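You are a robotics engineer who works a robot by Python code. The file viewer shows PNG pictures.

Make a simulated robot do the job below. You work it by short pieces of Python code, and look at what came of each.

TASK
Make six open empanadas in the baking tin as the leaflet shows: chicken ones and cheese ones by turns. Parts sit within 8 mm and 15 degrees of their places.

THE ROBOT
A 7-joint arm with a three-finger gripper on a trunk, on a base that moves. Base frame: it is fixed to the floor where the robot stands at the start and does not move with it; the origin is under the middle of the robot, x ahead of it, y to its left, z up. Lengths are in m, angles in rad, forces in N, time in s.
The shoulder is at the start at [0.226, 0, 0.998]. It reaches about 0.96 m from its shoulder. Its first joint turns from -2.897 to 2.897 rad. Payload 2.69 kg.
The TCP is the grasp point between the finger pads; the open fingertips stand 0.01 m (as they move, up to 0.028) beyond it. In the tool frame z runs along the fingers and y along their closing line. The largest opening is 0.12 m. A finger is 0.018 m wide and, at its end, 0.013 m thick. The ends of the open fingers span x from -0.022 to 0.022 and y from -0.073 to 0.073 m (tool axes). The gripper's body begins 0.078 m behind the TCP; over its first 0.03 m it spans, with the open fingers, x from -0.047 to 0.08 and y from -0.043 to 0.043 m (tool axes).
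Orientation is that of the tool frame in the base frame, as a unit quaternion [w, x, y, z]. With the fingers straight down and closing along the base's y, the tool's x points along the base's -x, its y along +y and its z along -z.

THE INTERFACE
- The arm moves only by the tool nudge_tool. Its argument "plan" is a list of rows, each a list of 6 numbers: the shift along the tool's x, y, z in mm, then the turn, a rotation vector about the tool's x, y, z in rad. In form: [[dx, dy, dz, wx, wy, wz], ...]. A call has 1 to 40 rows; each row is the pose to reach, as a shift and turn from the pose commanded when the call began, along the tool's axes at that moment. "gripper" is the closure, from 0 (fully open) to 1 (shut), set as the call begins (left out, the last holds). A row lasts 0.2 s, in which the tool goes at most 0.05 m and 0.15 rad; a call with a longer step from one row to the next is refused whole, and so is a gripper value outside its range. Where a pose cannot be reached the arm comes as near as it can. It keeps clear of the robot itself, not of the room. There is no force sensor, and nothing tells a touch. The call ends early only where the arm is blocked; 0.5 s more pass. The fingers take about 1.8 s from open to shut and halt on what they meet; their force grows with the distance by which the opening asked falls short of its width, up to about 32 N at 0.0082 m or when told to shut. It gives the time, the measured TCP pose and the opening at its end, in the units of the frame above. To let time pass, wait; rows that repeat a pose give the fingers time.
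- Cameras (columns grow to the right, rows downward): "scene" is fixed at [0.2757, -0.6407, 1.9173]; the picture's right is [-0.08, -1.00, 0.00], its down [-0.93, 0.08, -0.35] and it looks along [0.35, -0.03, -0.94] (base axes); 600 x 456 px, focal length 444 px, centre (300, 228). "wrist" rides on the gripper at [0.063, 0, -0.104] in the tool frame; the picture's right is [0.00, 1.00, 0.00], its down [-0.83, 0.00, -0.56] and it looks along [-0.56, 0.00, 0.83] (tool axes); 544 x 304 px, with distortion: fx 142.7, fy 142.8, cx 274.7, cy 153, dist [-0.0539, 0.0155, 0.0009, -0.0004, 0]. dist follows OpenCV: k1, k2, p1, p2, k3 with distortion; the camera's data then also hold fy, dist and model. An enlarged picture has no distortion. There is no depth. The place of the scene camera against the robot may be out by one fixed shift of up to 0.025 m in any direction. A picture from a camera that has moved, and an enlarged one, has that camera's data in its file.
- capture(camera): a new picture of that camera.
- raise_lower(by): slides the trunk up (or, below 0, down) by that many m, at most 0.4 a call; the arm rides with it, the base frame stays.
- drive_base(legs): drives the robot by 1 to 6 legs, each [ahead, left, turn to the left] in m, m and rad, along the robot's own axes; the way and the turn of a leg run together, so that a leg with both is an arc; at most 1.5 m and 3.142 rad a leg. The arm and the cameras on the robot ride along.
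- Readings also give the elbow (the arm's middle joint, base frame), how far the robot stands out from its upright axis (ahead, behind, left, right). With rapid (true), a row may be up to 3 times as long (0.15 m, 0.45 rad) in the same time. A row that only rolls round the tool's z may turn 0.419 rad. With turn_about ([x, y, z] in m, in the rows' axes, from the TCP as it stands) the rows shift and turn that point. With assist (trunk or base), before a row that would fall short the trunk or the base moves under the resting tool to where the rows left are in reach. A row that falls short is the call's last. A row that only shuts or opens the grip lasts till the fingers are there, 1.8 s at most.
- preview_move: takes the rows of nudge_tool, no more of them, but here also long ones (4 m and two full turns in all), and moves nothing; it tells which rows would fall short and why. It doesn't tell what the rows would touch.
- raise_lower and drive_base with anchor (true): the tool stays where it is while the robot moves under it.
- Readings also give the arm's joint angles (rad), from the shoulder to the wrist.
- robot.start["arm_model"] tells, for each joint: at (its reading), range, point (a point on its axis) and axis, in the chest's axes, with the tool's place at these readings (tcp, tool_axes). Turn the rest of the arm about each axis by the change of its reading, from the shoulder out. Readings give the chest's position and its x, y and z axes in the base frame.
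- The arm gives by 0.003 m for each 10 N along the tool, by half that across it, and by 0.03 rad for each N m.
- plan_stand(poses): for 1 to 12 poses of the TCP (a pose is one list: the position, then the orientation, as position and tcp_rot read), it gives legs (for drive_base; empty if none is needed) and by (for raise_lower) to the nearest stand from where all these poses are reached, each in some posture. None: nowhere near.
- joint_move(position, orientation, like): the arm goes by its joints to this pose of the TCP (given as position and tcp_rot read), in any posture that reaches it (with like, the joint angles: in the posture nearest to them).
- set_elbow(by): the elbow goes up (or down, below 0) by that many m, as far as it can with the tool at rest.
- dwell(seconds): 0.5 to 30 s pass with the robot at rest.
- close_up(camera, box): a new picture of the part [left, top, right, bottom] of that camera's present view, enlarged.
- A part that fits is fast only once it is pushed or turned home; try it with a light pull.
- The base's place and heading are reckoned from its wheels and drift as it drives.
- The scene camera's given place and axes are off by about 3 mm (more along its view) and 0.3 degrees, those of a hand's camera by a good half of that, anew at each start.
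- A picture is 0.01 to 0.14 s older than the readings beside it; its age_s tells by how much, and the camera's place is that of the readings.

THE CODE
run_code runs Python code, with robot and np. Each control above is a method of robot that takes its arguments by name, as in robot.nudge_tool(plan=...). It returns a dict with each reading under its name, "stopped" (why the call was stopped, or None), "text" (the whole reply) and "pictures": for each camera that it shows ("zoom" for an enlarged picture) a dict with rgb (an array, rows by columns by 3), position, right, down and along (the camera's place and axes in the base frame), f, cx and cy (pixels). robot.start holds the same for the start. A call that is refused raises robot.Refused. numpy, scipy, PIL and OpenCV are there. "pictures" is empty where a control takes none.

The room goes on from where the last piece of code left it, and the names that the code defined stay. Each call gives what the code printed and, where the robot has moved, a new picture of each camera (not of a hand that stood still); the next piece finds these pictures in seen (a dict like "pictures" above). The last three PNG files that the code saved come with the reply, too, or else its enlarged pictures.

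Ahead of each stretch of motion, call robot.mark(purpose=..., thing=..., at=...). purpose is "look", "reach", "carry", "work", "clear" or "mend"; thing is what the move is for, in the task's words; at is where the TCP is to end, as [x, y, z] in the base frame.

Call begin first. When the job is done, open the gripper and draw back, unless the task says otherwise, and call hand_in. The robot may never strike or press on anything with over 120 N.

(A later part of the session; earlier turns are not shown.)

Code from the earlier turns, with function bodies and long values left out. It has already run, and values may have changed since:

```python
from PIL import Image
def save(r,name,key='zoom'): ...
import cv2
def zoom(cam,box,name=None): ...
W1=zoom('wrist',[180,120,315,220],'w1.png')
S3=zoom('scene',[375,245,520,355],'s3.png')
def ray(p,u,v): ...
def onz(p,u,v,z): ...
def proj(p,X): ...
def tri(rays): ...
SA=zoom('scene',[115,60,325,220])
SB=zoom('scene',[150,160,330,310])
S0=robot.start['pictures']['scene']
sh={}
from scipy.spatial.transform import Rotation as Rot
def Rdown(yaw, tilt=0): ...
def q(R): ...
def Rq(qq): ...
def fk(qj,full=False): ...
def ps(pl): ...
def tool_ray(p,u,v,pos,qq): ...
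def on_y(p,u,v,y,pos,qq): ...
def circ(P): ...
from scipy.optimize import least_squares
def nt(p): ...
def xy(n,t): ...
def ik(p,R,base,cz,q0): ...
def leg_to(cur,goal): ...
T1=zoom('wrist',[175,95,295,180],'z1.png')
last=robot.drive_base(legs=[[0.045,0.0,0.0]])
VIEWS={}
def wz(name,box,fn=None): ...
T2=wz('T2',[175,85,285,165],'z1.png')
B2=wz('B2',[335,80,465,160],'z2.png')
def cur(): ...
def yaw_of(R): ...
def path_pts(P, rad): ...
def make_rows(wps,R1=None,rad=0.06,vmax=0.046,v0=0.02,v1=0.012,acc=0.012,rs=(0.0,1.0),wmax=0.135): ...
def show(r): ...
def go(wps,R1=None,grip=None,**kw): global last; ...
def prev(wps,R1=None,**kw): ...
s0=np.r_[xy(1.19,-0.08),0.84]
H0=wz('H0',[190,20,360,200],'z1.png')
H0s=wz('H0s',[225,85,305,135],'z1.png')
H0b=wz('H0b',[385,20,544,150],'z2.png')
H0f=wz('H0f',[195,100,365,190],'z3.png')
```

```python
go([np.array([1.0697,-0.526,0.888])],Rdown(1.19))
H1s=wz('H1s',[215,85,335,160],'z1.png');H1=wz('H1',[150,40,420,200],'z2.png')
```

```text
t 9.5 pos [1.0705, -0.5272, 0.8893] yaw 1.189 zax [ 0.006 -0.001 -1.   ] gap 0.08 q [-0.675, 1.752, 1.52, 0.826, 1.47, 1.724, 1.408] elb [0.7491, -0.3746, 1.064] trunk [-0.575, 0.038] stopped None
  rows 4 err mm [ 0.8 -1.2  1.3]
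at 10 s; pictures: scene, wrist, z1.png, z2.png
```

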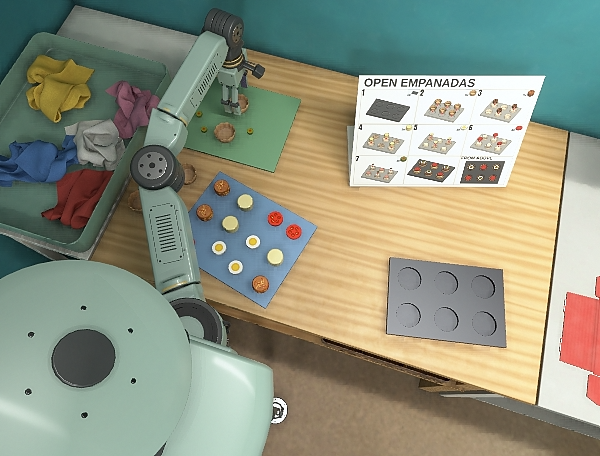

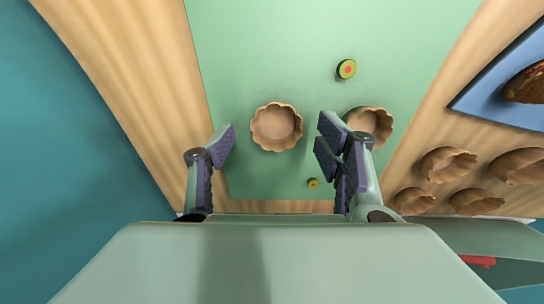

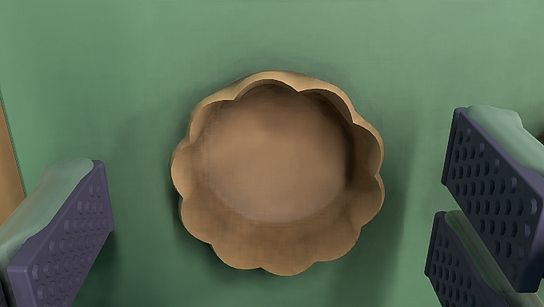

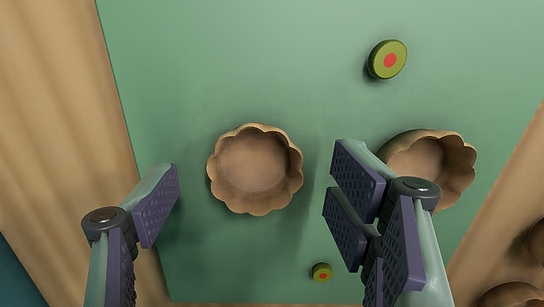

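```python
CR=np.array([[0,1,0],[-0.8309,0,-0.5564],[-0.5564,0,0.8309]]).T  # cols right, down, along in tool axes
def cam_tool(p):
    Rc=np.c_[p['right'],p['down'],p['along']];R=Rot.from_matrix(Rc@CR.T).as_matrix();return p['position']-R@np.array([0.063,0,-0.104]),R
for k,p in [('W1',W1),('T1',T1)]+list(VIEWS.items()):
    a,R=cam_tool(p);print(k,a,R[:,2],round(yaw_of(R),4),p.get('tcp'))
print('olive2',*tri([ray(H0,339,86),ray(H1,390,61)]),tri([ray(SA,386,201),ray(H1,390,61)]))
print('olive0',*tri([ray(H0f,324,207),ray(H1,323,276)]),tri([ray(SA,240,152),ray(H1,323,276)]))
# valley points of the rim
v0=[(216,73),(284,64),(347,99),(379,162),(362,227),(314,267),(252,276),(196,247),(160,189),(167,124)]
v1=[(235,99),(298,91),(353,122),(377,176),(360,229),(314,262),(260,267),(211,245),(181,198),(190,143)]
VP=np.array([tri([ray(H0s,*a),ray(H1s,*b)])[0] for a,b in zip(v0,v1)]);print(VP,VP.mean(0),circ(VP))
for z in (0.84,0.845,0.85):
    print(z,circ(np.array([onz(H0s,*a,z) for a in v0])),circ(np.array([onz(H1s,*a,z) for a in v1])))
```

```text
W1 [ 0.3499 -0.3544  1.1345] [-0.      0.0017 -1.    ] 0.0041 None
T1 [ 0.3386 -0.8014  1.1351] [ 0.0002  0.002  -1.    ] -0.3761 None
T2 [ 0.3827 -0.8178  1.1344] [-0.0013  0.0015 -1.    ] -0.3747 [ 0.3823 -0.8168  1.134 ]
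B2 [ 0.3827 -0.8178  1.1344] [-0.0013  0.0015 -1.    ] -0.3747 [ 0.3823 -0.8168  1.134 ]
H0 [ 1.055  -0.5226  0.9499] [-0.0061 -0.002  -1.    ] 1.194 [ 1.0547 -0.5221  0.9493]
H0s [ 1.055  -0.5226  0.9499] [-0.0061 -0.002  -1.    ] 1.194 [ 1.0547 -0.5221  0.9493]
H0b [ 1.055  -0.5226  0.9499] [-0.0061 -0.002  -1.    ] 1.194 [ 1.0547 -0.5221  0.9493]
H0f [ 1.055  -0.5226  0.9499] [-0.0061 -0.002  -1.    ] 1.194 [ 1.0547 -0.5221  0.9493]
H1s [ 1.0709 -0.5283  0.8891] [ 0.0035 -0.0047 -1.    ] 1.1941 [ 1.0705 -0.5272  0.8893]
H1 [ 1.0709 -0.5283  0.8891] [ 0.0035 -0.0047 -1.    ] 1.1941 [ 1.0705 -0.5272  0.8893]
olive2 [ 0.9834 -0.5528  0.8332] [np.float64(0.000288097915178204), np.float64(0.00028809791517809814)] (array([ 0.986 , -0.5558,  0.8402]), [np.float64(0.001266755622585034), np.float64(0.0012667556225849329)])
olive0 [ 1.0523 -0.4103  0.8346] [np.float64(0.00014269002668556078), np.float64(0.00014269002668536781)] (array([ 1.0533, -0.414 ,  0.8399]), [np.float64(0.0019405114543616026), np.float64(0.0019405114543611338)])
[[ 1.0724 -0.5499  0.8449]
 [ 1.0566 -0.5462  0.8464]
 [ 1.046  -0.5339  0.8475]
 [ 1.0442 -0.5173  0.8476]
 [ 1.0533 -0.5042  0.8495]
 [ 1.0689 -0.4985  0.8493]
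 [ 1.0853 -0.5011  0.8467]
 [ 1.0951 -0.5143  0.8483]
 [ 1.0963 -0.5313  0.8488]
 [ 1.0877 -0.5442  0.8472]] [ 1.0706 -0.5241  0.8476] (array([ 1.0706, -0.5239]), np.float64(0.02646605632607252))
0.84 (array([ 1.0719, -0.5218]), np.float64(0.0275615404007403)) (array([ 1.0718, -0.5206]), np.float64(0.02821435224033118))
0.845 (array([ 1.0709, -0.5232]), np.float64(0.026918180447420746)) (array([ 1.071 , -0.5228]), np.float64(0.02729411896437279))
0.85 (array([ 1.07  , -0.5246]), np.float64(0.0262748204941151)) (array([ 1.0702, -0.5249]), np.float64(0.02637388568846657))
at 10 s; pictures: none, as the robot has not moved
```

```python
def big(p,name,box=None,k=2):
    im=p['rgb']
    if box: im=im[box[1]:box[3],box[0]:box[2]]
    Image.fromarray(im).resize((im.shape[1]*k,im.shape[0]*k),Image.BICUBIC).save(name)
SS1=zoom('scene',[200,114,250,152],'z1.png');ST=zoom('scene',[380,290,450,343],'z2.png');SL=zoom('scene',[455,150,510,190],'z3.png')
for p in (SS1,ST,SL): print(p['f'],p['cx'],p['cy'])
```

```text
5333.9 1200.0 1368.0
3809.9 -685.7 -530.6
4849.0 -1690.9 860.7
at 10 s; pictures: z1.png, z2.png, z3.png
```

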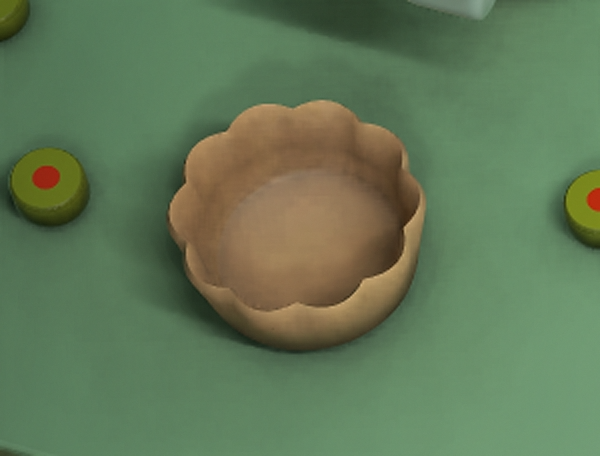

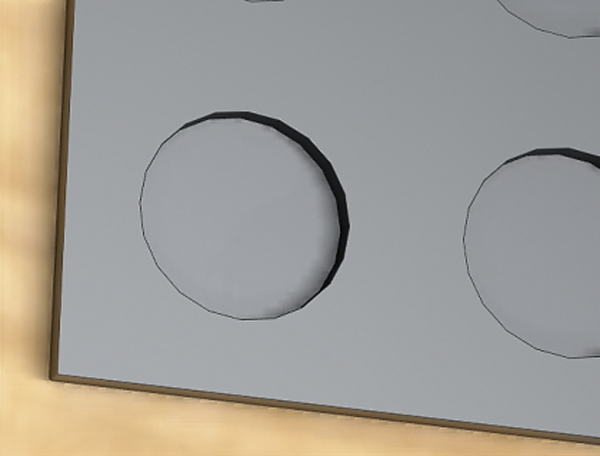

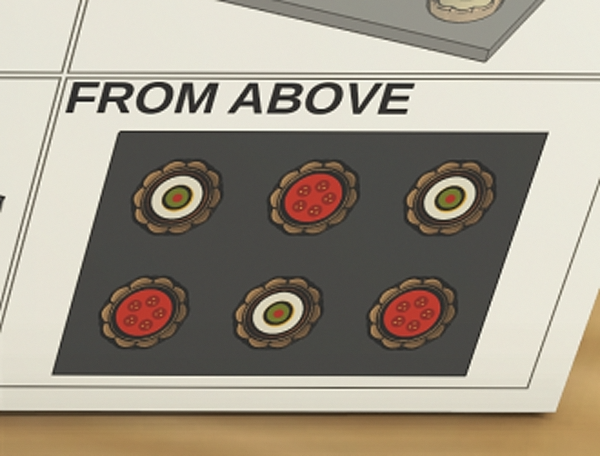

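```python
Hm=cv2.getPerspectiveTransform(np.float32([(120,131),(548,133),(467,375),(52,374)]),np.float32([(0,0),(1104,0),(1104,736),(0,736)]))
Image.fromarray(cv2.warpPerspective(SL['rgb'],Hm,(1104,736),flags=cv2.INTER_CUBIC)).save('z1.png')
def overlay(p,circles,name,k=2,pts=()):
    im=cv2.resize(p['rgb'],None,fx=k,fy=k,interpolation=cv2.INTER_CUBIC).copy()
    cols=[(255,0,255),(0,255,255),(0,255,0),(255,255,0),(0,0,255),(255,0,0)]
    for i,(c,r) in enumerate(circles):
        for a in np.linspace(0,2*np.pi,60,endpoint=False):
            u=(proj(p,np.array(c)+[r*np.cos(a),r*np.sin(a),0])+0.5)*k-0.5
            cv2.circle(im,(int(round(u[0])),int(round(u[1]))),1,cols[i%6],-1)
    for X in pts:
        u=(proj(p,X)+.5)*k-.5;cv2.drawMarker(im,(int(u[0]),int(u[1])),(255,255,255),cv2.MARKER_CROSS,10,1)
    Image.fromarray(im).save(name)
def fit_stack(p,groups,z0):
    # concentric horizontal circles; first at height z0
    def f(x):
        out=[]
        for i,g in enumerate(groups):
            z=z0 if i==0 else x[2+2*i+1-0-1+0] if False else (z0 if i==0 else x[1+2*i]); r=x[2] if i==0 else x[2+2*i]
            out+= [np.linalg.norm(onz(p,*uv,z)[:2]-x[:2])-r for uv in g]
        return np.array(out)*1000
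    c,r=circ(np.array([onz(p,*uv,z0) for uv in groups[0]]));x0=list(c)+[r]
    for g in groups[1:]: x0+=[z0-0.01,r]
    s=least_squares(f,x0);return s.x,np.abs(s.fun).max()
val=[(229,131),(295,109),(360,124),(403,169),(404,231),(363,279),(297,303),(228,288),(187,243),(187,181)]
flo=[(220,228),(232,203),(262,180),(305,169),(345,174),(380,193),(398,215)]
bot=[(245,335),(275,348),(300,350),(335,345),(370,328),(400,295)]
x,e=fit_stack(SS1,[val,flo,bot],0.8476);print(x,e)
overlay(SS1,[((x[0],x[1],0.8476),x[2]),((x[0],x[1],x[3]),x[4]),((x[0],x[1],x[5]),x[6])],'z2.png')
top=[(140,203),(160,146),(215,113),(283,121),(333,169),(349,227),(329,285),(275,318),(207,310),(156,262)]
low=[(215,119),(245,119),(280,130),(310,152),(330,180),(340,220),(335,258)]
x,e=fit_stack(ST,[top,low],0.83);print(x,e)
# same radius
c,r=circ(np.array([onz(ST,*uv,0.83) for uv in top]))
for z in (0.826,0.824,0.822,0.82,0.818): print(z,np.mean([np.linalg.norm(onz(ST,*uv,z)[:2]-c)-r for uv in low]))
a=onz(ST,58,375,0.83)
for z in (0.824,0.82,0.818,0.816,0.814): print(z,proj(ST,[a[0],a[1],z]))
x,e=fit_stack(H1s,[v1,[(203,165),(215,198),(245,217),(280,222),(315,212),(340,188),(348,160)]],0.8476);print(x,e)
```

```text
[ 0.9847 -0.4859  0.0265  0.8281  0.0229  0.8247  0.0247] 0.7198967438838757
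[ 0.4381 -0.9189  0.0296  0.8253  0.0284] 0.2448869133844546
0.826 -0.0013832452099199072
0.824 -0.0008859500060798657
0.822 -0.00038401607719117103
0.82 0.00012236291607773585
0.818 0.0006330013466511023
0.824 [ 53.9495 377.6139]
0.82 [ 51.3768 379.4582]
0.818 [ 50.0971 380.3755]
0.816 [ 48.8219 381.2897]
0.814 [ 47.5511 382.2006]
[ 1.071  -0.5241  0.0268  0.826   0.0227] 1.1620420367858506
at 10 s; pictures: z1.png, z2.png
```

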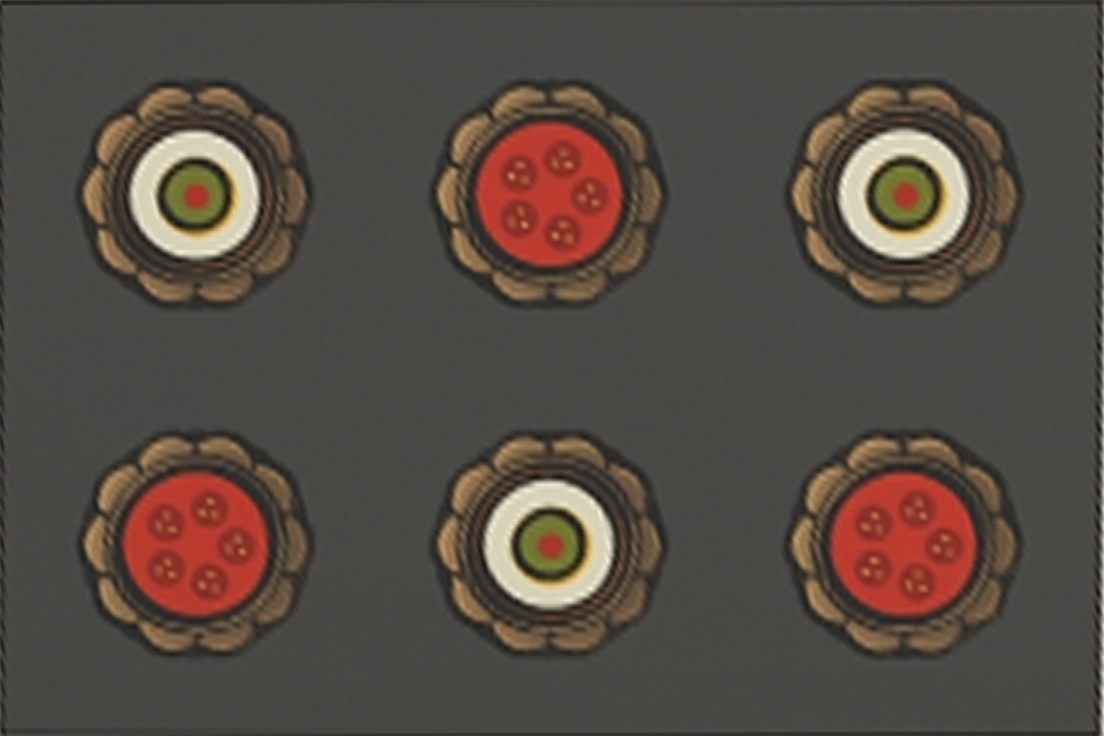

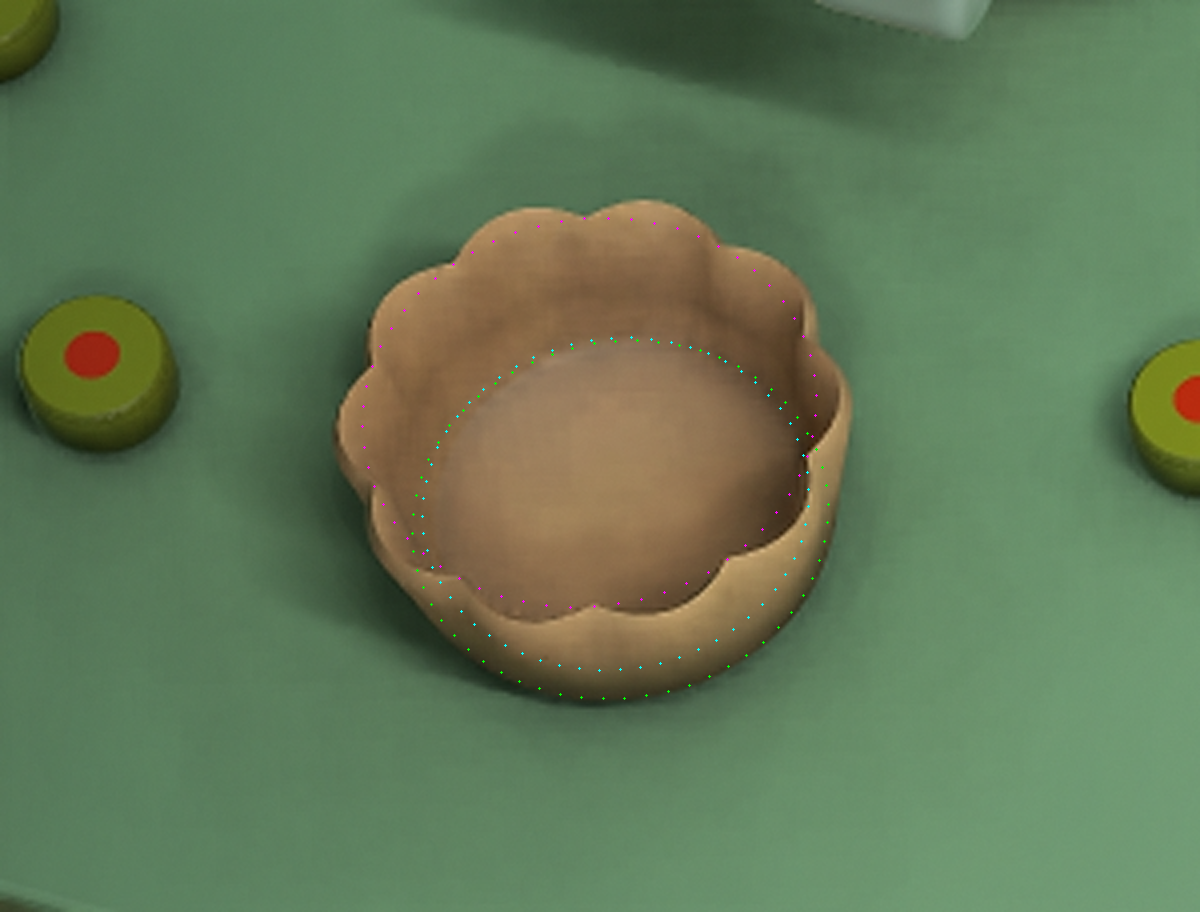

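```python
def G(w): return float(1-w/0.1203)
def grip(w,n=1):
    global last
    last=robot.nudge_tool(plan=[[0,0,0,0,0,0]]*n,gripper=G(w));show(last);return last
def phase(P,c,n=10):
    a=np.arctan2(P[:,1]-c[1],P[:,0]-c[0]);return np.angle(np.exp(1j*n*a).mean())/n
ph=phase(VP,[1.0706,-0.5239]);print(np.degrees(ph))
def near(a,target,per): return a+per*np.round((target-a)/per)
yg=near(ph-np.pi/2,1.19,np.pi/5);print(yg)
go([np.array([1.0706,-0.5238,0.864])],Rdown(yg))
grip(0.054)
G0=wz('G0',[215,95,335,175],'z1.png')
```

```text
-14.254699180115008
1.3220048922205534
t 10.4 pos [1.0708, -0.5238, 0.8633] yaw 1.320 zax [ 0.004  0.008 -1.   ] gap 0.08 q [-0.695, 1.721, 1.539, 0.862, 1.484, 1.691, 1.265] elb [0.745, -0.3657, 1.0537] trunk [-0.575, 0.038] stopped None
  rows 2 err mm [ 0.2  0.  -0.7]
t 11.1 pos [1.0707, -0.5236, 0.8635] yaw 1.321 zax [ 0.001 -0.002 -1.   ] gap 0.0567 q [-0.698, 1.721, 1.536, 0.864, 1.48, 1.689, 1.267] elb [0.7494, -0.3665, 1.0533] trunk [-0.575, 0.038] stopped None
at 11 s; pictures: scene, wrist, z1.png
```

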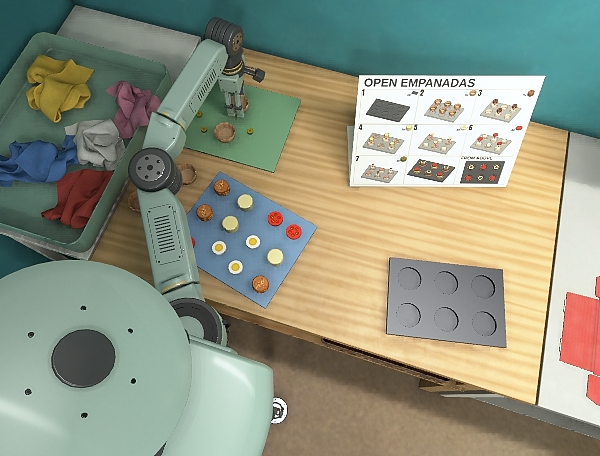

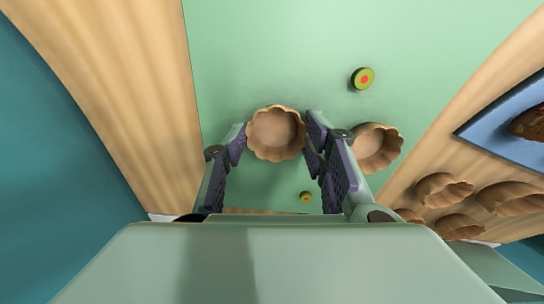

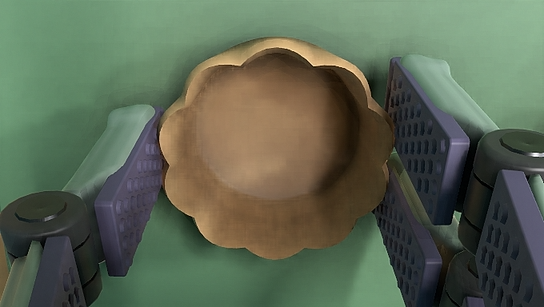

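```python
HC=np.array([0.063,0,-0.104])
def toolview(p):
    # the picture as seen in the tool frame (nominal mount)
    t=dict(p);t['position']=HC;t['right'],t['down'],t['along']=CR[:,0],CR[:,1],CR[:,2];return t
def fit_ring(p,uvs,r):
    s=least_squares(lambda x:[1000*(np.linalg.norm(onz(p,*uv,x[2])[:2]-x[:2])-r) for uv in uvs],np.r_[onz(p,*np.mean(uvs,0),p['position'][2]+0.12*np.sign(p['along'][2]))]);return s.x,np.abs(s.fun).max()
vg=[(242,66),(312,66),(365,101),(374,212),(305,248),(245,249),(194,218),(164,163),(188,104)]
print(fit_ring(toolview(G0),vg,0.0266))
for z in (0.012,0.015,0.018): print(z,circ(np.array([onz(toolview(G0),*uv,z) for uv in vg])))
# tin from T2
def dark_rim(p,c,r,name=None): pass
for z in (0.828,0.832,0.836):
    print(z,[onz(T2,*uv,z)[:2] for uv in [(413,62),(455,270),(69,130)]],[onz(S3,*uv,z)[:2] for uv in [(49,367),(62,50),(544,424)]])
    print('  ',[onz(T2,*uv,z)[:2] for uv in [(365,135),(257.5,155),(391.5,231.5),(294.5,247.5)]],[onz(S3,*uv,z)[:2] for uv in [(139,290),(295,308),(143,139),(295,156)]])
```

```text
(array([0.0006, 0.0018, 0.0135]), np.float64(1.5022729591456125))
0.012 (array([0.0014, 0.0018]), np.float64(0.02625796014634117))
0.015 (array([-0.0002,  0.0018]), np.float64(0.02693704532253965))
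0.018 (array([-0.0018,  0.0019]), np.float64(0.027616130498738133))
0.828 [array([ 0.4048, -0.8511]), array([ 0.5916, -0.8888]), array([ 0.3523, -1.1267])] [array([ 0.3984, -0.86  ]), array([ 0.5882, -0.8968]), array([ 0.3435, -1.1388])]
   [array([ 0.4424, -0.9092]), array([ 0.4254, -0.9986]), array([ 0.5317, -0.9268]), array([ 0.5147, -1.0161])] [array([ 0.4382, -0.9196]), array([ 0.4204, -1.0092]), array([ 0.5283, -0.9372]), array([ 0.5105, -1.0271])]
0.832 [array([ 0.404 , -0.8505]), array([ 0.589 , -0.8879]), array([ 0.352 , -1.1235])] [array([ 0.3979, -0.8592]), array([ 0.587 , -0.8958]), array([ 0.3433, -1.137 ])]
   [array([ 0.4412, -0.908 ]), array([ 0.4244, -0.9966]), array([ 0.5297, -0.9255]), array([ 0.5128, -1.014 ])] [array([ 0.4376, -0.9185]), array([ 0.4199, -1.0078]), array([ 0.5274, -0.9361]), array([ 0.5096, -1.0257])]
0.836 [array([ 0.4032, -0.85  ]), array([ 0.5864, -0.8869]), array([ 0.3518, -1.1202])] [array([ 0.3975, -0.8584]), array([ 0.5859, -0.8949]), array([ 0.343 , -1.1351])]
   [array([ 0.4401, -0.9069]), array([ 0.4235, -0.9946]), array([ 0.5277, -0.9242]), array([ 0.5109, -1.0118])] [array([ 0.437 , -0.9175]), array([ 0.4193, -1.0064]), array([ 0.5265, -0.935 ]), array([ 0.5088, -1.0243])]
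at 11 s; pictures: none, as the robot has not moved
```

```python
YP=0.119
w2=np.array([0.495,-1.106,0.861])
robot.mark(purpose='carry',thing='shell',at=w2.tolist())
p0,_=cur()
go([p0+[-0.01,0,0.075],np.r_[xy(0.93,-0.33),0.95],np.r_[w2[:2],0.915]],Rdown(YP),rad=[0.05,0.2],rs=(0.05,0.95))
P0=wz('P0',[170,40,420,200],'z1.png');P0b=wz('P0b',[215,95,335,175],'z2.png')
```

```text
t 16.0 pos [0.496, -1.1074, 0.9138] yaw 0.122 zax [-0.     0.008 -1.   ] gap 0.0567 q [0.639, 1.827, 1.609, 0.794, 1.358, 1.731, 1.194] elb [0.5526, -0.755, 1.0874] trunk [-0.575, 0.038] stopped None
  rows 22 err mm [ 1.  -1.4 -1.2]
at 16 s; pictures: scene, wrist, z1.png, z2.png
```

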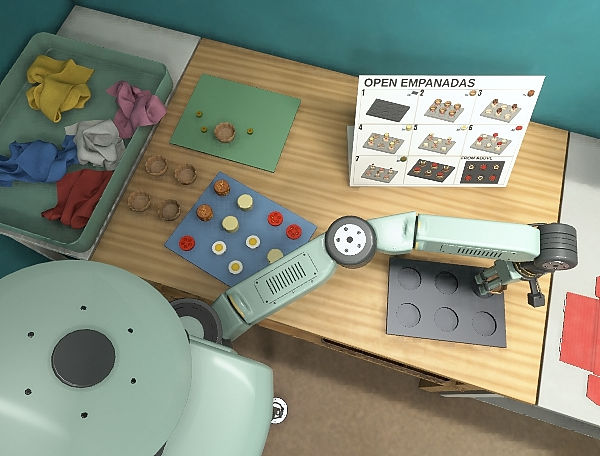

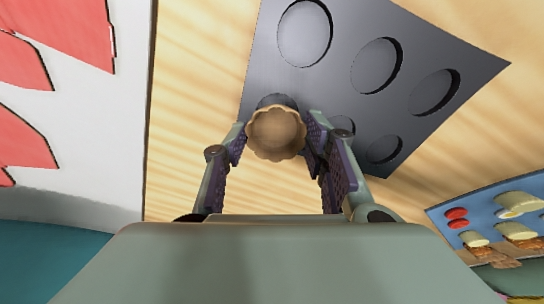

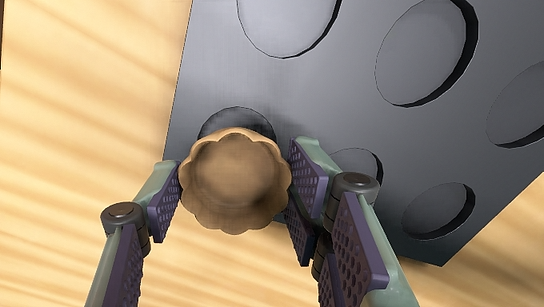

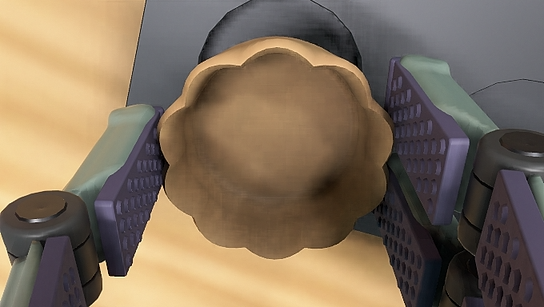

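```python
P1=wz('P1',[240,0,410,110],'z1.png');P2=wz('P2',[350,20,530,190],'z2.png');P3=wz('P3',[230,70,320,130],'z3.png')
```

```text
at 16 s; pictures: z1.png, z2.png, z3.png
```

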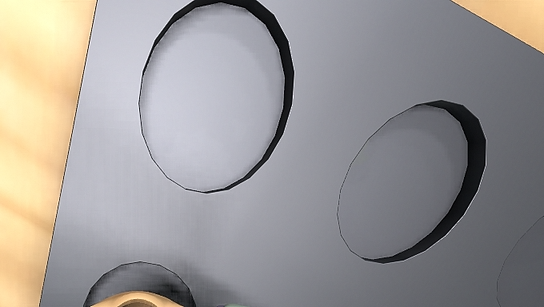

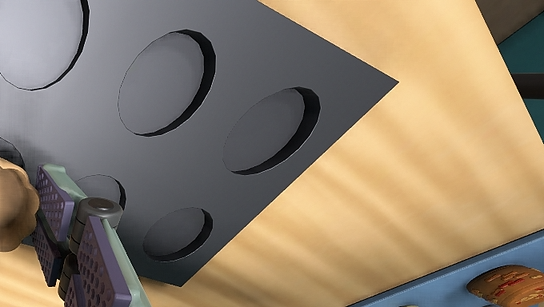

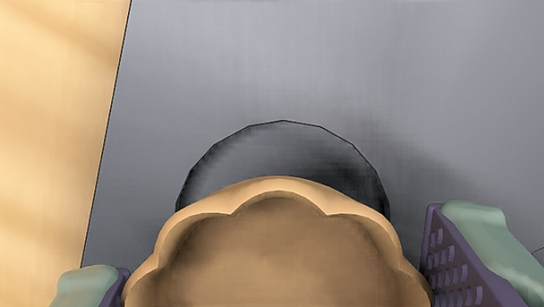

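```python
print(tri([ray(P2,399,82),ray(T2,413,62)]));print(tri([ray(P2,181,287),ray(T2,455,270)]))
rims={5:(P1,[(139,106),(143,70),(160,15),(288,35),(294,72),(290,108),(270,155),(235,186),(205,192),(170,180),(150,152)]),
4:(P1,[(337,213),(345,175),(375,130),(440,100),(465,107),(483,135),(486,165),(470,208),(425,250),(385,263),(352,252)]),
3:(P2,[(223,157),(240,120),(297,87),(315,92),(321,108),(310,133),(275,165),(245,174),(228,170)]),
0:(P2,[(143,245),(160,217),(190,207),(210,214),(212,232),(195,251),(168,261),(148,257)]),
2:(P3,[(177,203),(190,170),(213,146),(246,126),(283,120),(320,125),(353,143),(376,170),(389,203)])}
for z in (0.83,0.833,0.836):
    print(z)
    for k,(p,uv) in rims.items(): print('  ',k,*circ(np.array([onz(p,*a,z) for a in uv])))
    print('  T2 pitch',np.linalg.norm(onz(T2,365,135,z)-onz(T2,257.5,155,z)),np.linalg.norm(onz(T2,365,135,z)-onz(T2,391.5,231.5,z)))
    print('  side',np.linalg.norm(onz(T2,413,62,z)-onz(T2,455,270,z)),np.linalg.norm(onz(P2,399,82,z)-onz(P2,181,287,z)))
print(cam_tool(P1))
print(fit_ring(toolview(P0b),vg,0.0266))
```

```text
(array([ 0.4035, -0.8503,  0.8342]), [np.float64(7.308762910086755e-05), np.float64(7.308762910095908e-05)])
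(array([ 0.5883, -0.8874,  0.8348]), [np.float64(0.0009155948339852197), np.float64(0.0009155948339850515)])
0.83
   5 [ 0.4068 -1.086 ] 0.03029158059676042
   4 [ 0.4254 -0.995 ] 0.02999163069730243
   3 [ 0.4427 -0.9043] 0.02944713538718944
   0 [ 0.533  -0.9219] 0.03008513423019648
   2 [ 0.4981 -1.103 ] 0.029776533839645323
  T2 pitch 0.09057271251057909 0.09058912733382625
  side 0.1896590131128409 0.19427314970161133
0.833
   5 [ 0.4073 -1.0865] 0.029812536096018617
   4 [ 0.4256 -0.9969] 0.029517329737401003
   3 [ 0.4426 -0.9077] 0.028981445317805495
   0 [ 0.5314 -0.925 ] 0.0296093545639278
   2 [ 0.4971 -1.1032] 0.029305634516938756
  T2 pitch 0.08990755183118689 0.08992384610493637
  side 0.18826616846329747 0.19120082788239776
0.836
   5 [ 0.4077 -1.087 ] 0.029333491595260327
   4 [ 0.4257 -0.9988] 0.029043028777522514
   3 [ 0.4424 -0.911 ] 0.02851575524842344
   0 [ 0.5299 -0.928 ] 0.02913357489766063
   2 [ 0.4961 -1.1034] 0.028834735194207893
  T2 pitch 0.08924239115179457 0.08925856487604664
  side 0.1868733238137539 0.18812850606318407
(array([ 0.4959, -1.1074,  0.9158]), array([[-0.9921, -0.1254,  0.0002],
       [-0.1254,  0.9921,  0.0075],
       [-0.0011,  0.0074, -1.    ]]))
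(array([0.0006, 0.0018, 0.0135]), np.float64(1.5022729591456125))
at 16 s; pictures: none, as the robot has not moved
```

```python
CMD=[np.array([0.4958,-1.1072,0.9148]),Rdown(0.120)]
def cur(): return CMD[0].copy(),CMD[1].copy()
def upd(p,R,L):
    pm=np.array(last['position']);Rm=Rq(last['tcp_rot']);K=0.4 if L<0.15 else 0.7
    if last['stopped'] or np.linalg.norm(pm-p)>0.006: K=1;print('!! far from the aim')
    CMD[0]=p+K*(pm-p);CMD[1]=R@Rot.from_rotvec(0.2*Rot.from_matrix(R.T@Rm).as_rotvec()).as_matrix()
def go(wps,R1=None,grip=None,pre=0,**kw):
    global last
    rows,pts=make_rows(wps,R1,**kw);p0,R0=cur()
    a=dict(plan=[[0.0]*6]*pre+rows)
    if grip is not None: a['gripper']=float(grip)
    last=robot.nudge_tool(**a);show(last);print('  rows',len(rows),'err mm',((np.array(last['position'])-wps[-1])*1000).round(1))
    if last['stopped']: print(last['text'])
    upd(np.array(wps[-1],float),R0 if R1 is None else R1,np.linalg.norm(wps[-1]-p0))
    return last
ta=np.radians(-11.2);ua=np.array([np.cos(ta),np.sin(ta)]);va=np.array([-ua[1],ua[0]])
WA={}
for k in range(6): WA[k]=np.array([0.4961,-1.1038])+va*0.09*(2-k%3)-ua*0.09*(k//3)
print(WA)
go([np.array([0.4970,-1.1054,0.8635])],Rdown(YP),v1=0.008,acc=0.008)
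Q0=wz('Q0',[215,85,335,165],'z1.png')
```

```text
{0: array([ 0.5311, -0.9272]), 1: array([ 0.5136, -1.0155]), 2: array([ 0.4961, -1.1038]), 3: array([ 0.4428, -0.9097]), 4: array([ 0.4253, -0.998 ]), 5: array([ 0.4078, -1.0863])}
t 17.0 pos [0.4989, -1.1065, 0.8633] yaw 0.124 zax [-0.     0.006 -1.   ] gap 0.0567 q [0.592, 1.763, 1.63, 0.894, 1.384, 1.651, 1.152] elb [0.5686, -0.753, 1.0656] trunk [-0.575, 0.038] stopped None
  rows 4 err mm [ 1.9 -1.1 -0.2]
at 17 s; pictures: scene, wrist, z1.png
```

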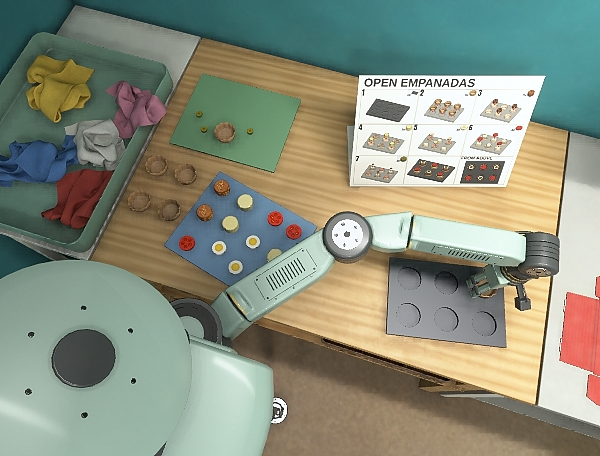

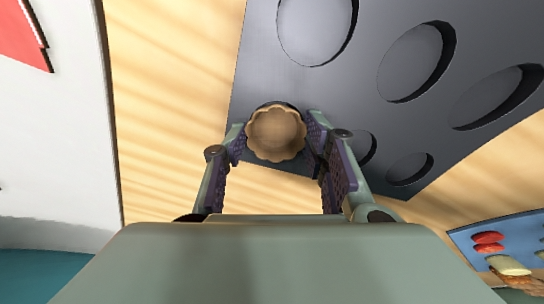

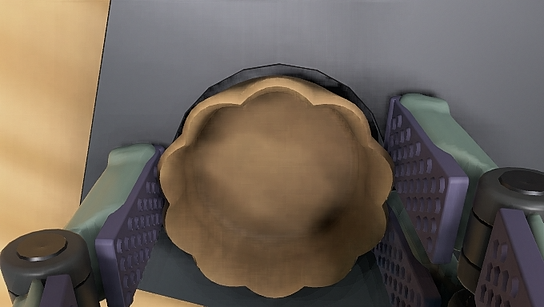

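```python
rw=[(279,64),(245,69),(212,85),(188,112),(175,140),(313,70),(345,86),(370,112),(383,138)]
print('well in tool',fit_ring(toolview(Q0),rw,0.0294), circ(np.array([onz(Q0,*a,0.8343) for a in rw])))
vq=[(242,105),(312,105),(365,139),(303,287),(247,287),(196,256),(164,203),(189,143)]
print('shell in tool',fit_ring(toolview(Q0),vq,0.0266))
robot.mark(purpose='clear',thing='shell',at=[0.497,-1.105,0.92])
grip(0.076)
Q1=wz('Q1',[215,85,335,165],'z1.png')
```

```text
well in tool (array([0.0004, 0.0022, 0.0327]), np.float64(0.2353718384331717)) (array([ 0.4947, -1.1041]), np.float64(0.028494600785195855))
shell in tool (array([-0.    ,  0.0013,  0.0155]), np.float64(1.2410720340842556))
t 17.8 pos [0.4987, -1.1065, 0.8632] yaw 0.124 zax [-0.     0.006 -1.   ] gap 0.0761 q [0.592, 1.763, 1.63, 0.895, 1.384, 1.651, 1.152] elb [0.5686, -0.753, 1.0656] trunk [-0.575, 0.038] stopped None
at 18 s; pictures: scene, wrist, z1.png
```

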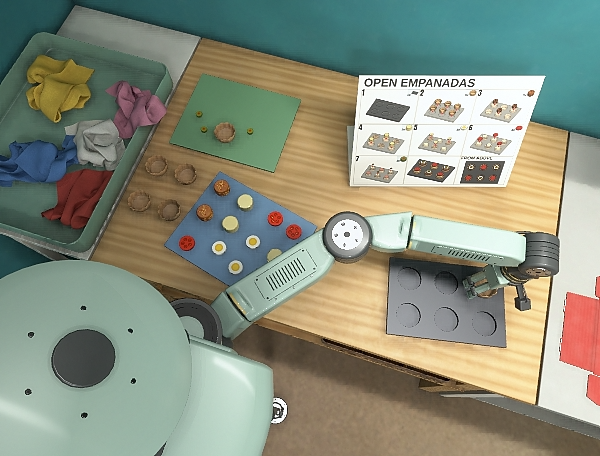

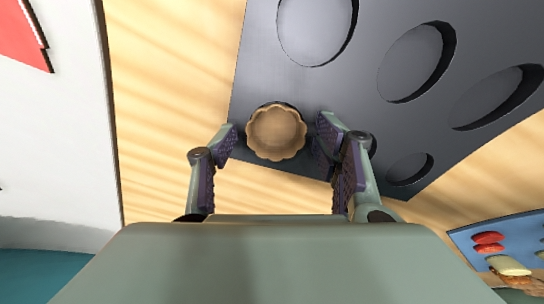

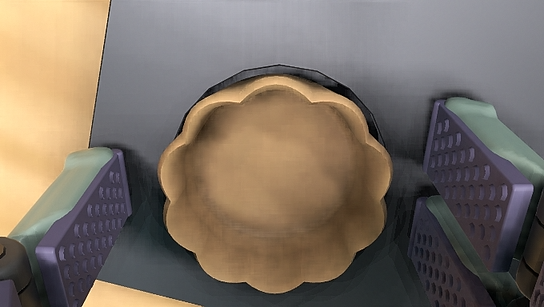

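```python
from scipy import ndimage as ndi
from scipy.optimize import minimize
def projn(p,X):
    r=X-p['position'];z=r@p['along']
    return np.stack([p['cx']+p['f']*(r@p['right'])/z,p['cy']+p['f']*(r@p['down'])/z],-1)
def rect(p,c,z,half=0.045,res=0.00025):
    g=np.arange(-half,half,res);X,Y=np.meshgrid(c[0]-g,c[1]-g,indexing='ij')  # up = +x, left = +y
    uv=projn(p,np.stack([X,Y,np.full_like(X,z)],-1)).astype(np.float32)
    return cv2.remap(p['rgb'],uv[...,0],uv[...,1],cv2.INTER_CUBIC,borderMode=cv2.BORDER_REPLICATE)
TT=np.linspace(0,2*np.pi,200,endpoint=False)
def rimcurve(x,y,ph,r0=0.0272,a=0.0029):
    r=r0+a*np.abs(np.sin(5*(TT-ph)));return np.stack([x+r*np.cos(TT),y+r*np.sin(TT)],-1)
def find_shell(p,c,z,rng=0.008,name=None,ph0=None):
    half=0.045;res=0.00025
    im=rect(p,c,z,half,res);lab=cv2.cvtColor(im,cv2.COLOR_RGB2LAB).astype(float);lab[...,0]=60*np.log(lab[...,0]+15)
    gx=np.stack([ndi.gaussian_filter(lab[...,k],1.6,order=(1,0)) for k in range(3)],-1);gy=np.stack([ndi.gaussian_filter(lab[...,k],1.6,order=(0,1)) for k in range(3)],-1)
    Jxx,Jxy,Jyy=(gx*gx).sum(-1),(gx*gy).sum(-1),(gy*gy).sum(-1)
    def score(v,o=1):
        C=rimcurve(*v[:3]) if len(v)==3 else rimcurve(*v[:3],r0=v[3]);T=np.roll(C,-1,0)-np.roll(C,1,0);T/=np.linalg.norm(T,axis=1)[:,None];n=np.stack([T[:,1],-T[:,0]],-1)
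        ij=((np.array(c[:2])-C+half)/res).T
        f=lambda A:ndi.map_coordinates(A,ij,order=o,mode='nearest')
        al=f(Jxx)*n[:,0]**2+2*f(Jxy)*n[:,0]*n[:,1]+f(Jyy)*n[:,1]**2; cr=f(Jxx)+f(Jyy)-al
        return np.mean(np.tanh(np.sqrt(np.maximum(al,0))/2.5)-np.tanh(np.sqrt(np.maximum(cr,0))/2.5))
    best=max(((score((c[0]+dx,c[1]+dy,ph),0),c[0]+dx,c[1]+dy,ph) for dx in np.arange(-rng,rng+1e-9,0.0008) for dy in np.arange(-rng,rng+1e-9,0.0008) for ph in (np.arange(0,np.pi/5,np.pi/40) if ph0 is None else [ph0])))
    sc=np.array([1e-3,1e-3,0.04,1e-3]);x0=np.r_[best[1:],0.0272]
    s=minimize(lambda u:-score(x0+u*sc),np.zeros(4),method='Nelder-Mead',options=dict(initial_simplex=np.r_[np.zeros((1,4)),np.eye(4)*0.5],xatol=0.02,fatol=1e-4))
    v=x0+s.x*sc
    out=im.copy()
    for P in rimcurve(*v[:3],r0=v[3])[::2]:
        i,j=((np.array(c[:2])-P+half)/res);cv2.circle(out,(int(round(j)),int(round(i))),0,(0,255,255),-1)
    if name: Image.fromarray(out).save(name)
    return v,-s.fun,out
def sheet(ims,name,n=3):
    ims=list(ims)
    while len(ims)%n: ims.append(np.zeros_like(ims[0]))
    Image.fromarray(np.vstack([np.hstack(ims[i:i+n]) for i in range(0,len(ims),n)])).save(name)
ims=[]
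SC=zoom('scene',[120,148,205,226])
for nm,p,c,z in [('Q1',Q1,(0.496,-1.104),0.848),('H1s',H1s,(1.07,-0.524),0.849),('SA0',SA,(1.078,-0.527),0.849),('SS1',SS1,(0.985,-0.486),0.849),('H1 s1',H1,(0.98,-0.484),0.849),('G0',G0,(1.07,-0.524),0.849)]:
    v,s,im=find_shell(p,c,z);ims.append(im);print(nm,v,np.degrees(v[2]).round(1),round(s,2))
sheet(ims,'z1.png')
ims=[];SHS={}
for i in (2,3,4,5):
    c=S0['position']+(sh[i]-S0['position'])*(1.9173-0.843)/(1.9173-0.83)
    v,s,im=find_shell(SC,c,0.843);ims.append(im);SHS[i]=v;print(i,v,np.degrees(v[2]).round(1),round(s,2))
sheet(ims,'z2.png',2)
```

```text
Q1 [ 0.4948 -1.1051  0.4413  0.0259] 25.3 0.67
H1s [ 1.0698 -0.5256  0.3812  0.0268] 21.8 0.72
SA0 [ 1.0775 -0.5274  0.3886  0.0274] 22.3 0.49
SS1 [ 0.9829 -0.4864  0.0032  0.0275] 0.2 0.59
H1 s1 [ 0.9767 -0.4837  0.0018  0.0268] 0.1 0.35
G0 [ 1.0701 -0.525   0.3833  0.0268] 22.0 0.57
2 [ 0.897  -0.2965  0.5511  0.0263] 31.6 0.66
3 [ 0.8642 -0.3765  0.3243  0.0263] 18.6 0.6
4 [ 0.7928 -0.2547  0.5023  0.0272] 28.8 0.49
5 [ 0.7603 -0.3347  0.2749  0.0275] 15.7 0.45
at 18 s; pictures: z1.png, z2.png
```

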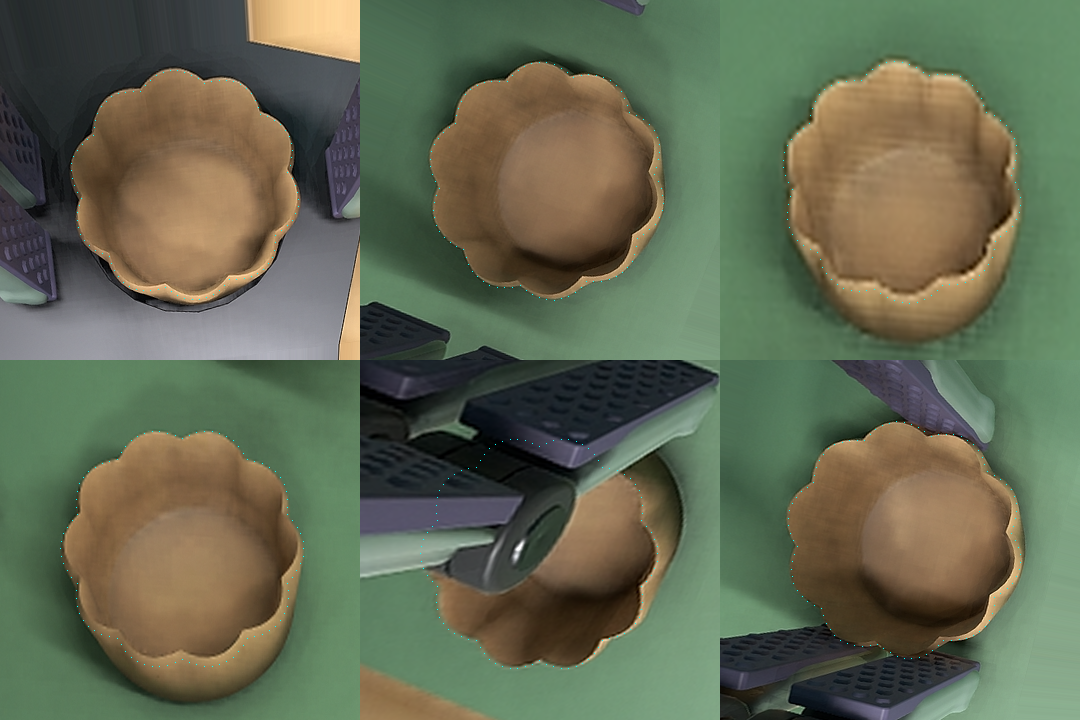

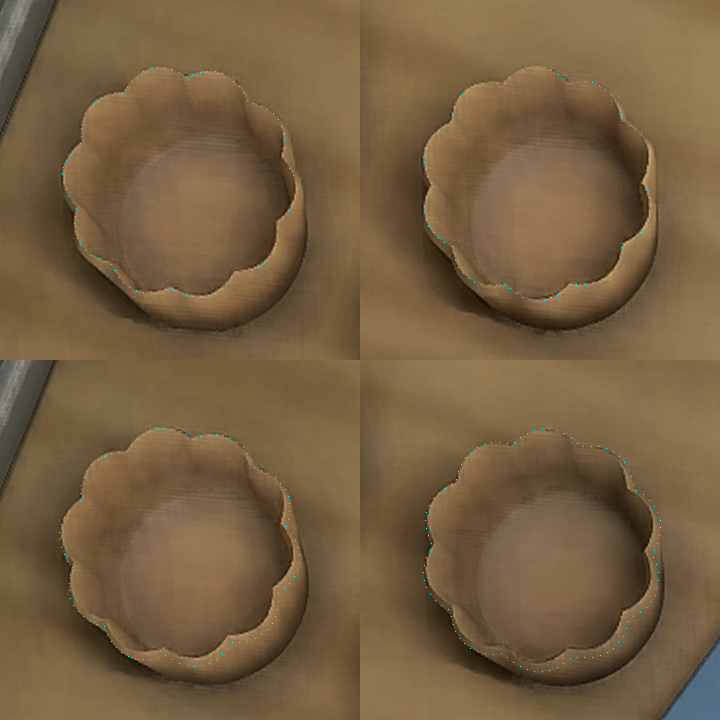

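```python
def fetch_shell(c,ph,zg,ytar,via=None):
    yg=near(ph-np.pi/2,ytar,np.pi/5);tgt=np.array([c[0],c[1],zg]);p0,_=cur()
    robot.mark(purpose='reach',thing='shell',at=tgt.tolist())
    w=[np.r_[p0[:2],0.935]]+([np.r_[via,0.945]] if via is not None else [])+[np.r_[tgt[:2],0.93],tgt]
    go(w,Rdown(yg),rad=[0.045]+([0.2] if via is not None else [])+[0.04],rs=(0.07,0.9),v1=0.01,acc=0.011)
    p=wz('pre',[215,85,335,165]);v,s,im=find_shell(p,tgt,zg-0.014,rng=0.006);R=CMD[1]
    d=R.T@(np.r_[v[:2],0]-np.r_[cam_tool(p)[0][:2],0]);print('shell in tool',(d*1000).round(1),'r',v[3].round(4),'score',round(s,2))
    return p,v,im,d
p,v,im,d=fetch_shell((0.9770,-0.4826),0.002,0.864,0.95,via=xy(0.93,-0.36))
if abs(d[0])<0.004 and abs(d[1])<0.005: grip(0.054)
G1=wz('G1',[215,85,335,165],'z1.png')
```

```text
t 23.0 pos [0.9766, -0.4817, 0.8641] yaw 0.945 zax [ 0.002  0.001 -1.   ] gap 0.0761 q [-1.042, 1.728, 1.484, 1.442, 1.426, 1.676, 1.403] elb [0.7014, -0.2533, 1.0563] trunk [-0.575, 0.038] stopped None
  rows 23 err mm [-0.4  0.9  0.1]
shell in tool [ 0.5 -1.5  0. ] r 0.0272 score 0.68
t 23.8 pos [0.976, -0.4815, 0.865] yaw 0.945 zax [ 0.002  0.001 -1.   ] gap 0.0564 q [-1.044, 1.73, 1.484, 1.442, 1.426, 1.676, 1.403] elb [0.7014, -0.2505, 1.056] trunk [-0.575, 0.038] stopped None
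at 24 s; pictures: scene, wrist, z1.png
```

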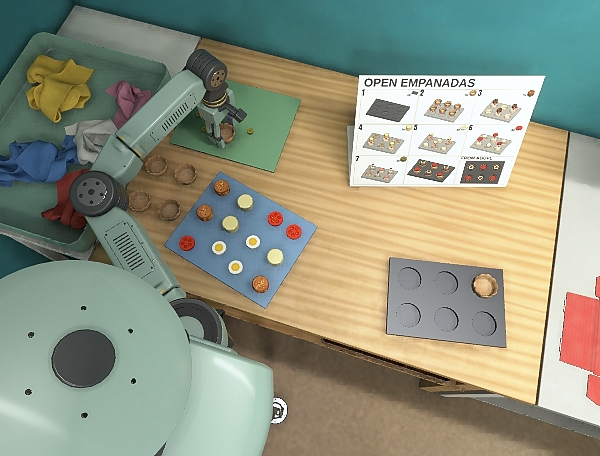

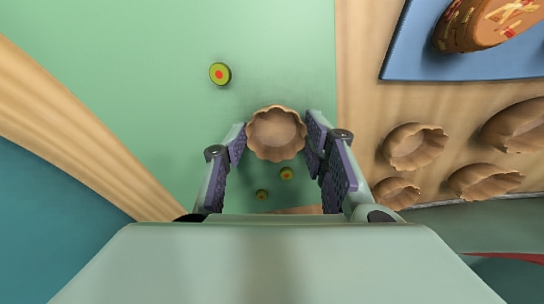

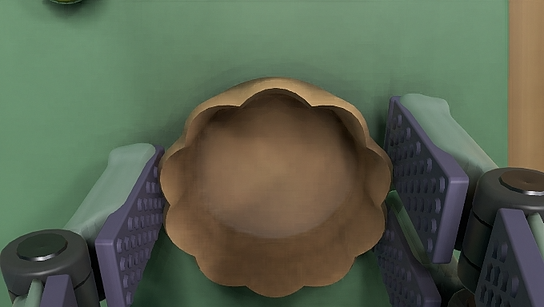

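```python
def held_shell():
    p=toolview(wz('held',[215,85,335,165]));v,s,im=find_shell(p,(0,0.001),0.015,rng=0.005);return v,s
print(held_shell(), find_shell(toolview(Q0),(0,0.001),0.015,rng=0.005)[:2])
def place_shell(k,zp=0.8625,via=None,dxy=(0,0)):
    tgt=np.r_[WA[k]+[0.0012,-0.0018]+dxy,zp];p0,_=cur()
    robot.mark(purpose='carry',thing='shell',at=tgt.tolist())
    w=[np.r_[p0[:2],0.94]]+([np.r_[via,0.945]] if via is not None else [])+[np.r_[tgt[:2],0.935],tgt]
    go(w,Rdown(YP),rad=[0.04]+([0.2] if via is not None else [])+[0.035],rs=(0.07,0.88),v0=0.015,v1=0.006,acc=0.009)
    p=wz('seat',[215,85,335,165],'z1.png');print(find_shell(toolview(p),(0,0.001),0.015,rng=0.005)[:2])
place_shell(5,via=xy(0.93,-0.33))
```

```text
(array([0.0013, 0.0012, 0.3216, 0.0266]), np.float64(0.5999083988649325)) (array([0.0013, 0.0013, 0.3241, 0.0265]), np.float64(0.6033582635611967))
t 29.3 pos [0.4113, -1.0882, 0.8608] yaw 0.124 zax [-0.004  0.006 -1.   ] gap 0.0564 q [0.63, 1.796, 1.651, 1.075, 1.328, 1.611, 0.939] elb [0.5561, -0.7638, 1.0737] trunk [-0.575, 0.038] stopped None
  rows 25 err mm [ 2.3 -0.1 -1.7]
(array([0.0012, 0.0012, 0.3177, 0.0263]), np.float64(0.5916207248904038))
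at 29 s; pictures: scene, wrist, z1.png
```

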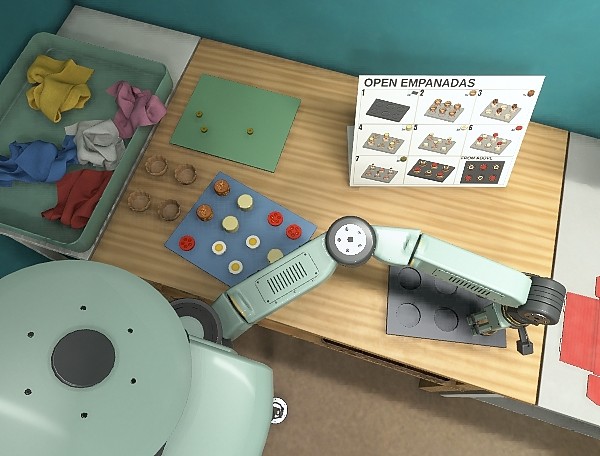

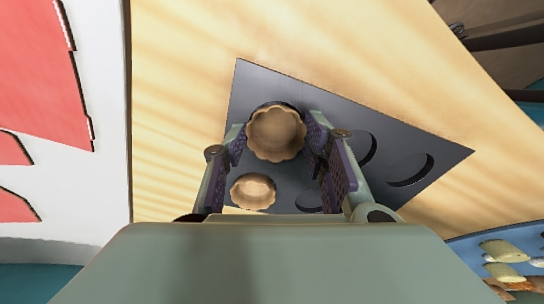

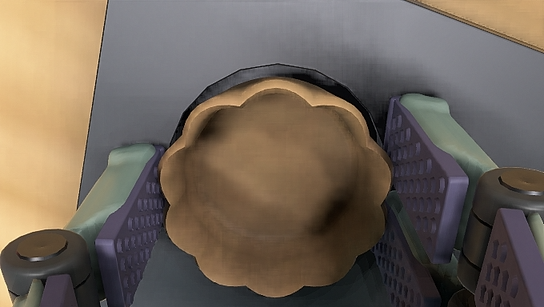

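```python
def release(w,thing):
    p0,_=cur();robot.mark(purpose='clear',thing=thing,at=[float(p0[0]),float(p0[1]),0.93]);grip(w)
release(0.076,'shell');wz('rel5',[215,85,335,165],'z2.png')
OFF=np.array([-0.0058,0.0028])
p,v,im,d=fetch_shell(SHS[3][:2]+OFF,SHS[3][2],0.8595,0.9);print(v)
if abs(d[0])<0.004 and abs(d[1])<0.005: grip(0.054)
print(held_shell());big(VIEWS['held'],'z1.png',k=1)
```

```text
t 30.0 pos [0.411, -1.0882, 0.8606] yaw 0.124 zax [-0.004  0.006 -1.   ] gap 0.0757 q [0.63, 1.796, 1.651, 1.075, 1.328, 1.609, 0.937] elb [0.5561, -0.7638, 1.0737] trunk [-0.575, 0.038] stopped None
t 35.3 pos [0.858, -0.3732, 0.8621] yaw 0.635 zax [ 0.001 -0.002 -1.   ] gap 0.0757 q [-1.497, 1.705, 1.412, 1.909, 1.389, 1.672, 1.695] elb [0.5855, -0.1392, 1.0516] trunk [-0.575, 0.038] stopped None
  rows 24 err mm [-0.4  0.5  2.6]
shell in tool [ 0.7 -2.8  0. ] r 0.026 score 0.6
[ 0.8592 -0.3777  0.3286  0.026 ]
t 36.0 pos [0.8579, -0.3732, 0.8621] yaw 0.635 zax [ 0.001 -0.002 -1.   ] gap 0.0575 q [-1.497, 1.705, 1.412, 1.909, 1.389, 1.672, 1.695] elb [0.5855, -0.1392, 1.0516] trunk [-0.575, 0.038] stopped None
(array([0.0006, 0.0005, 0.3179, 0.0249]), np.float64(0.7148360229593811))
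at 36 s; pictures: scene, wrist, z2.png, z1.png
```

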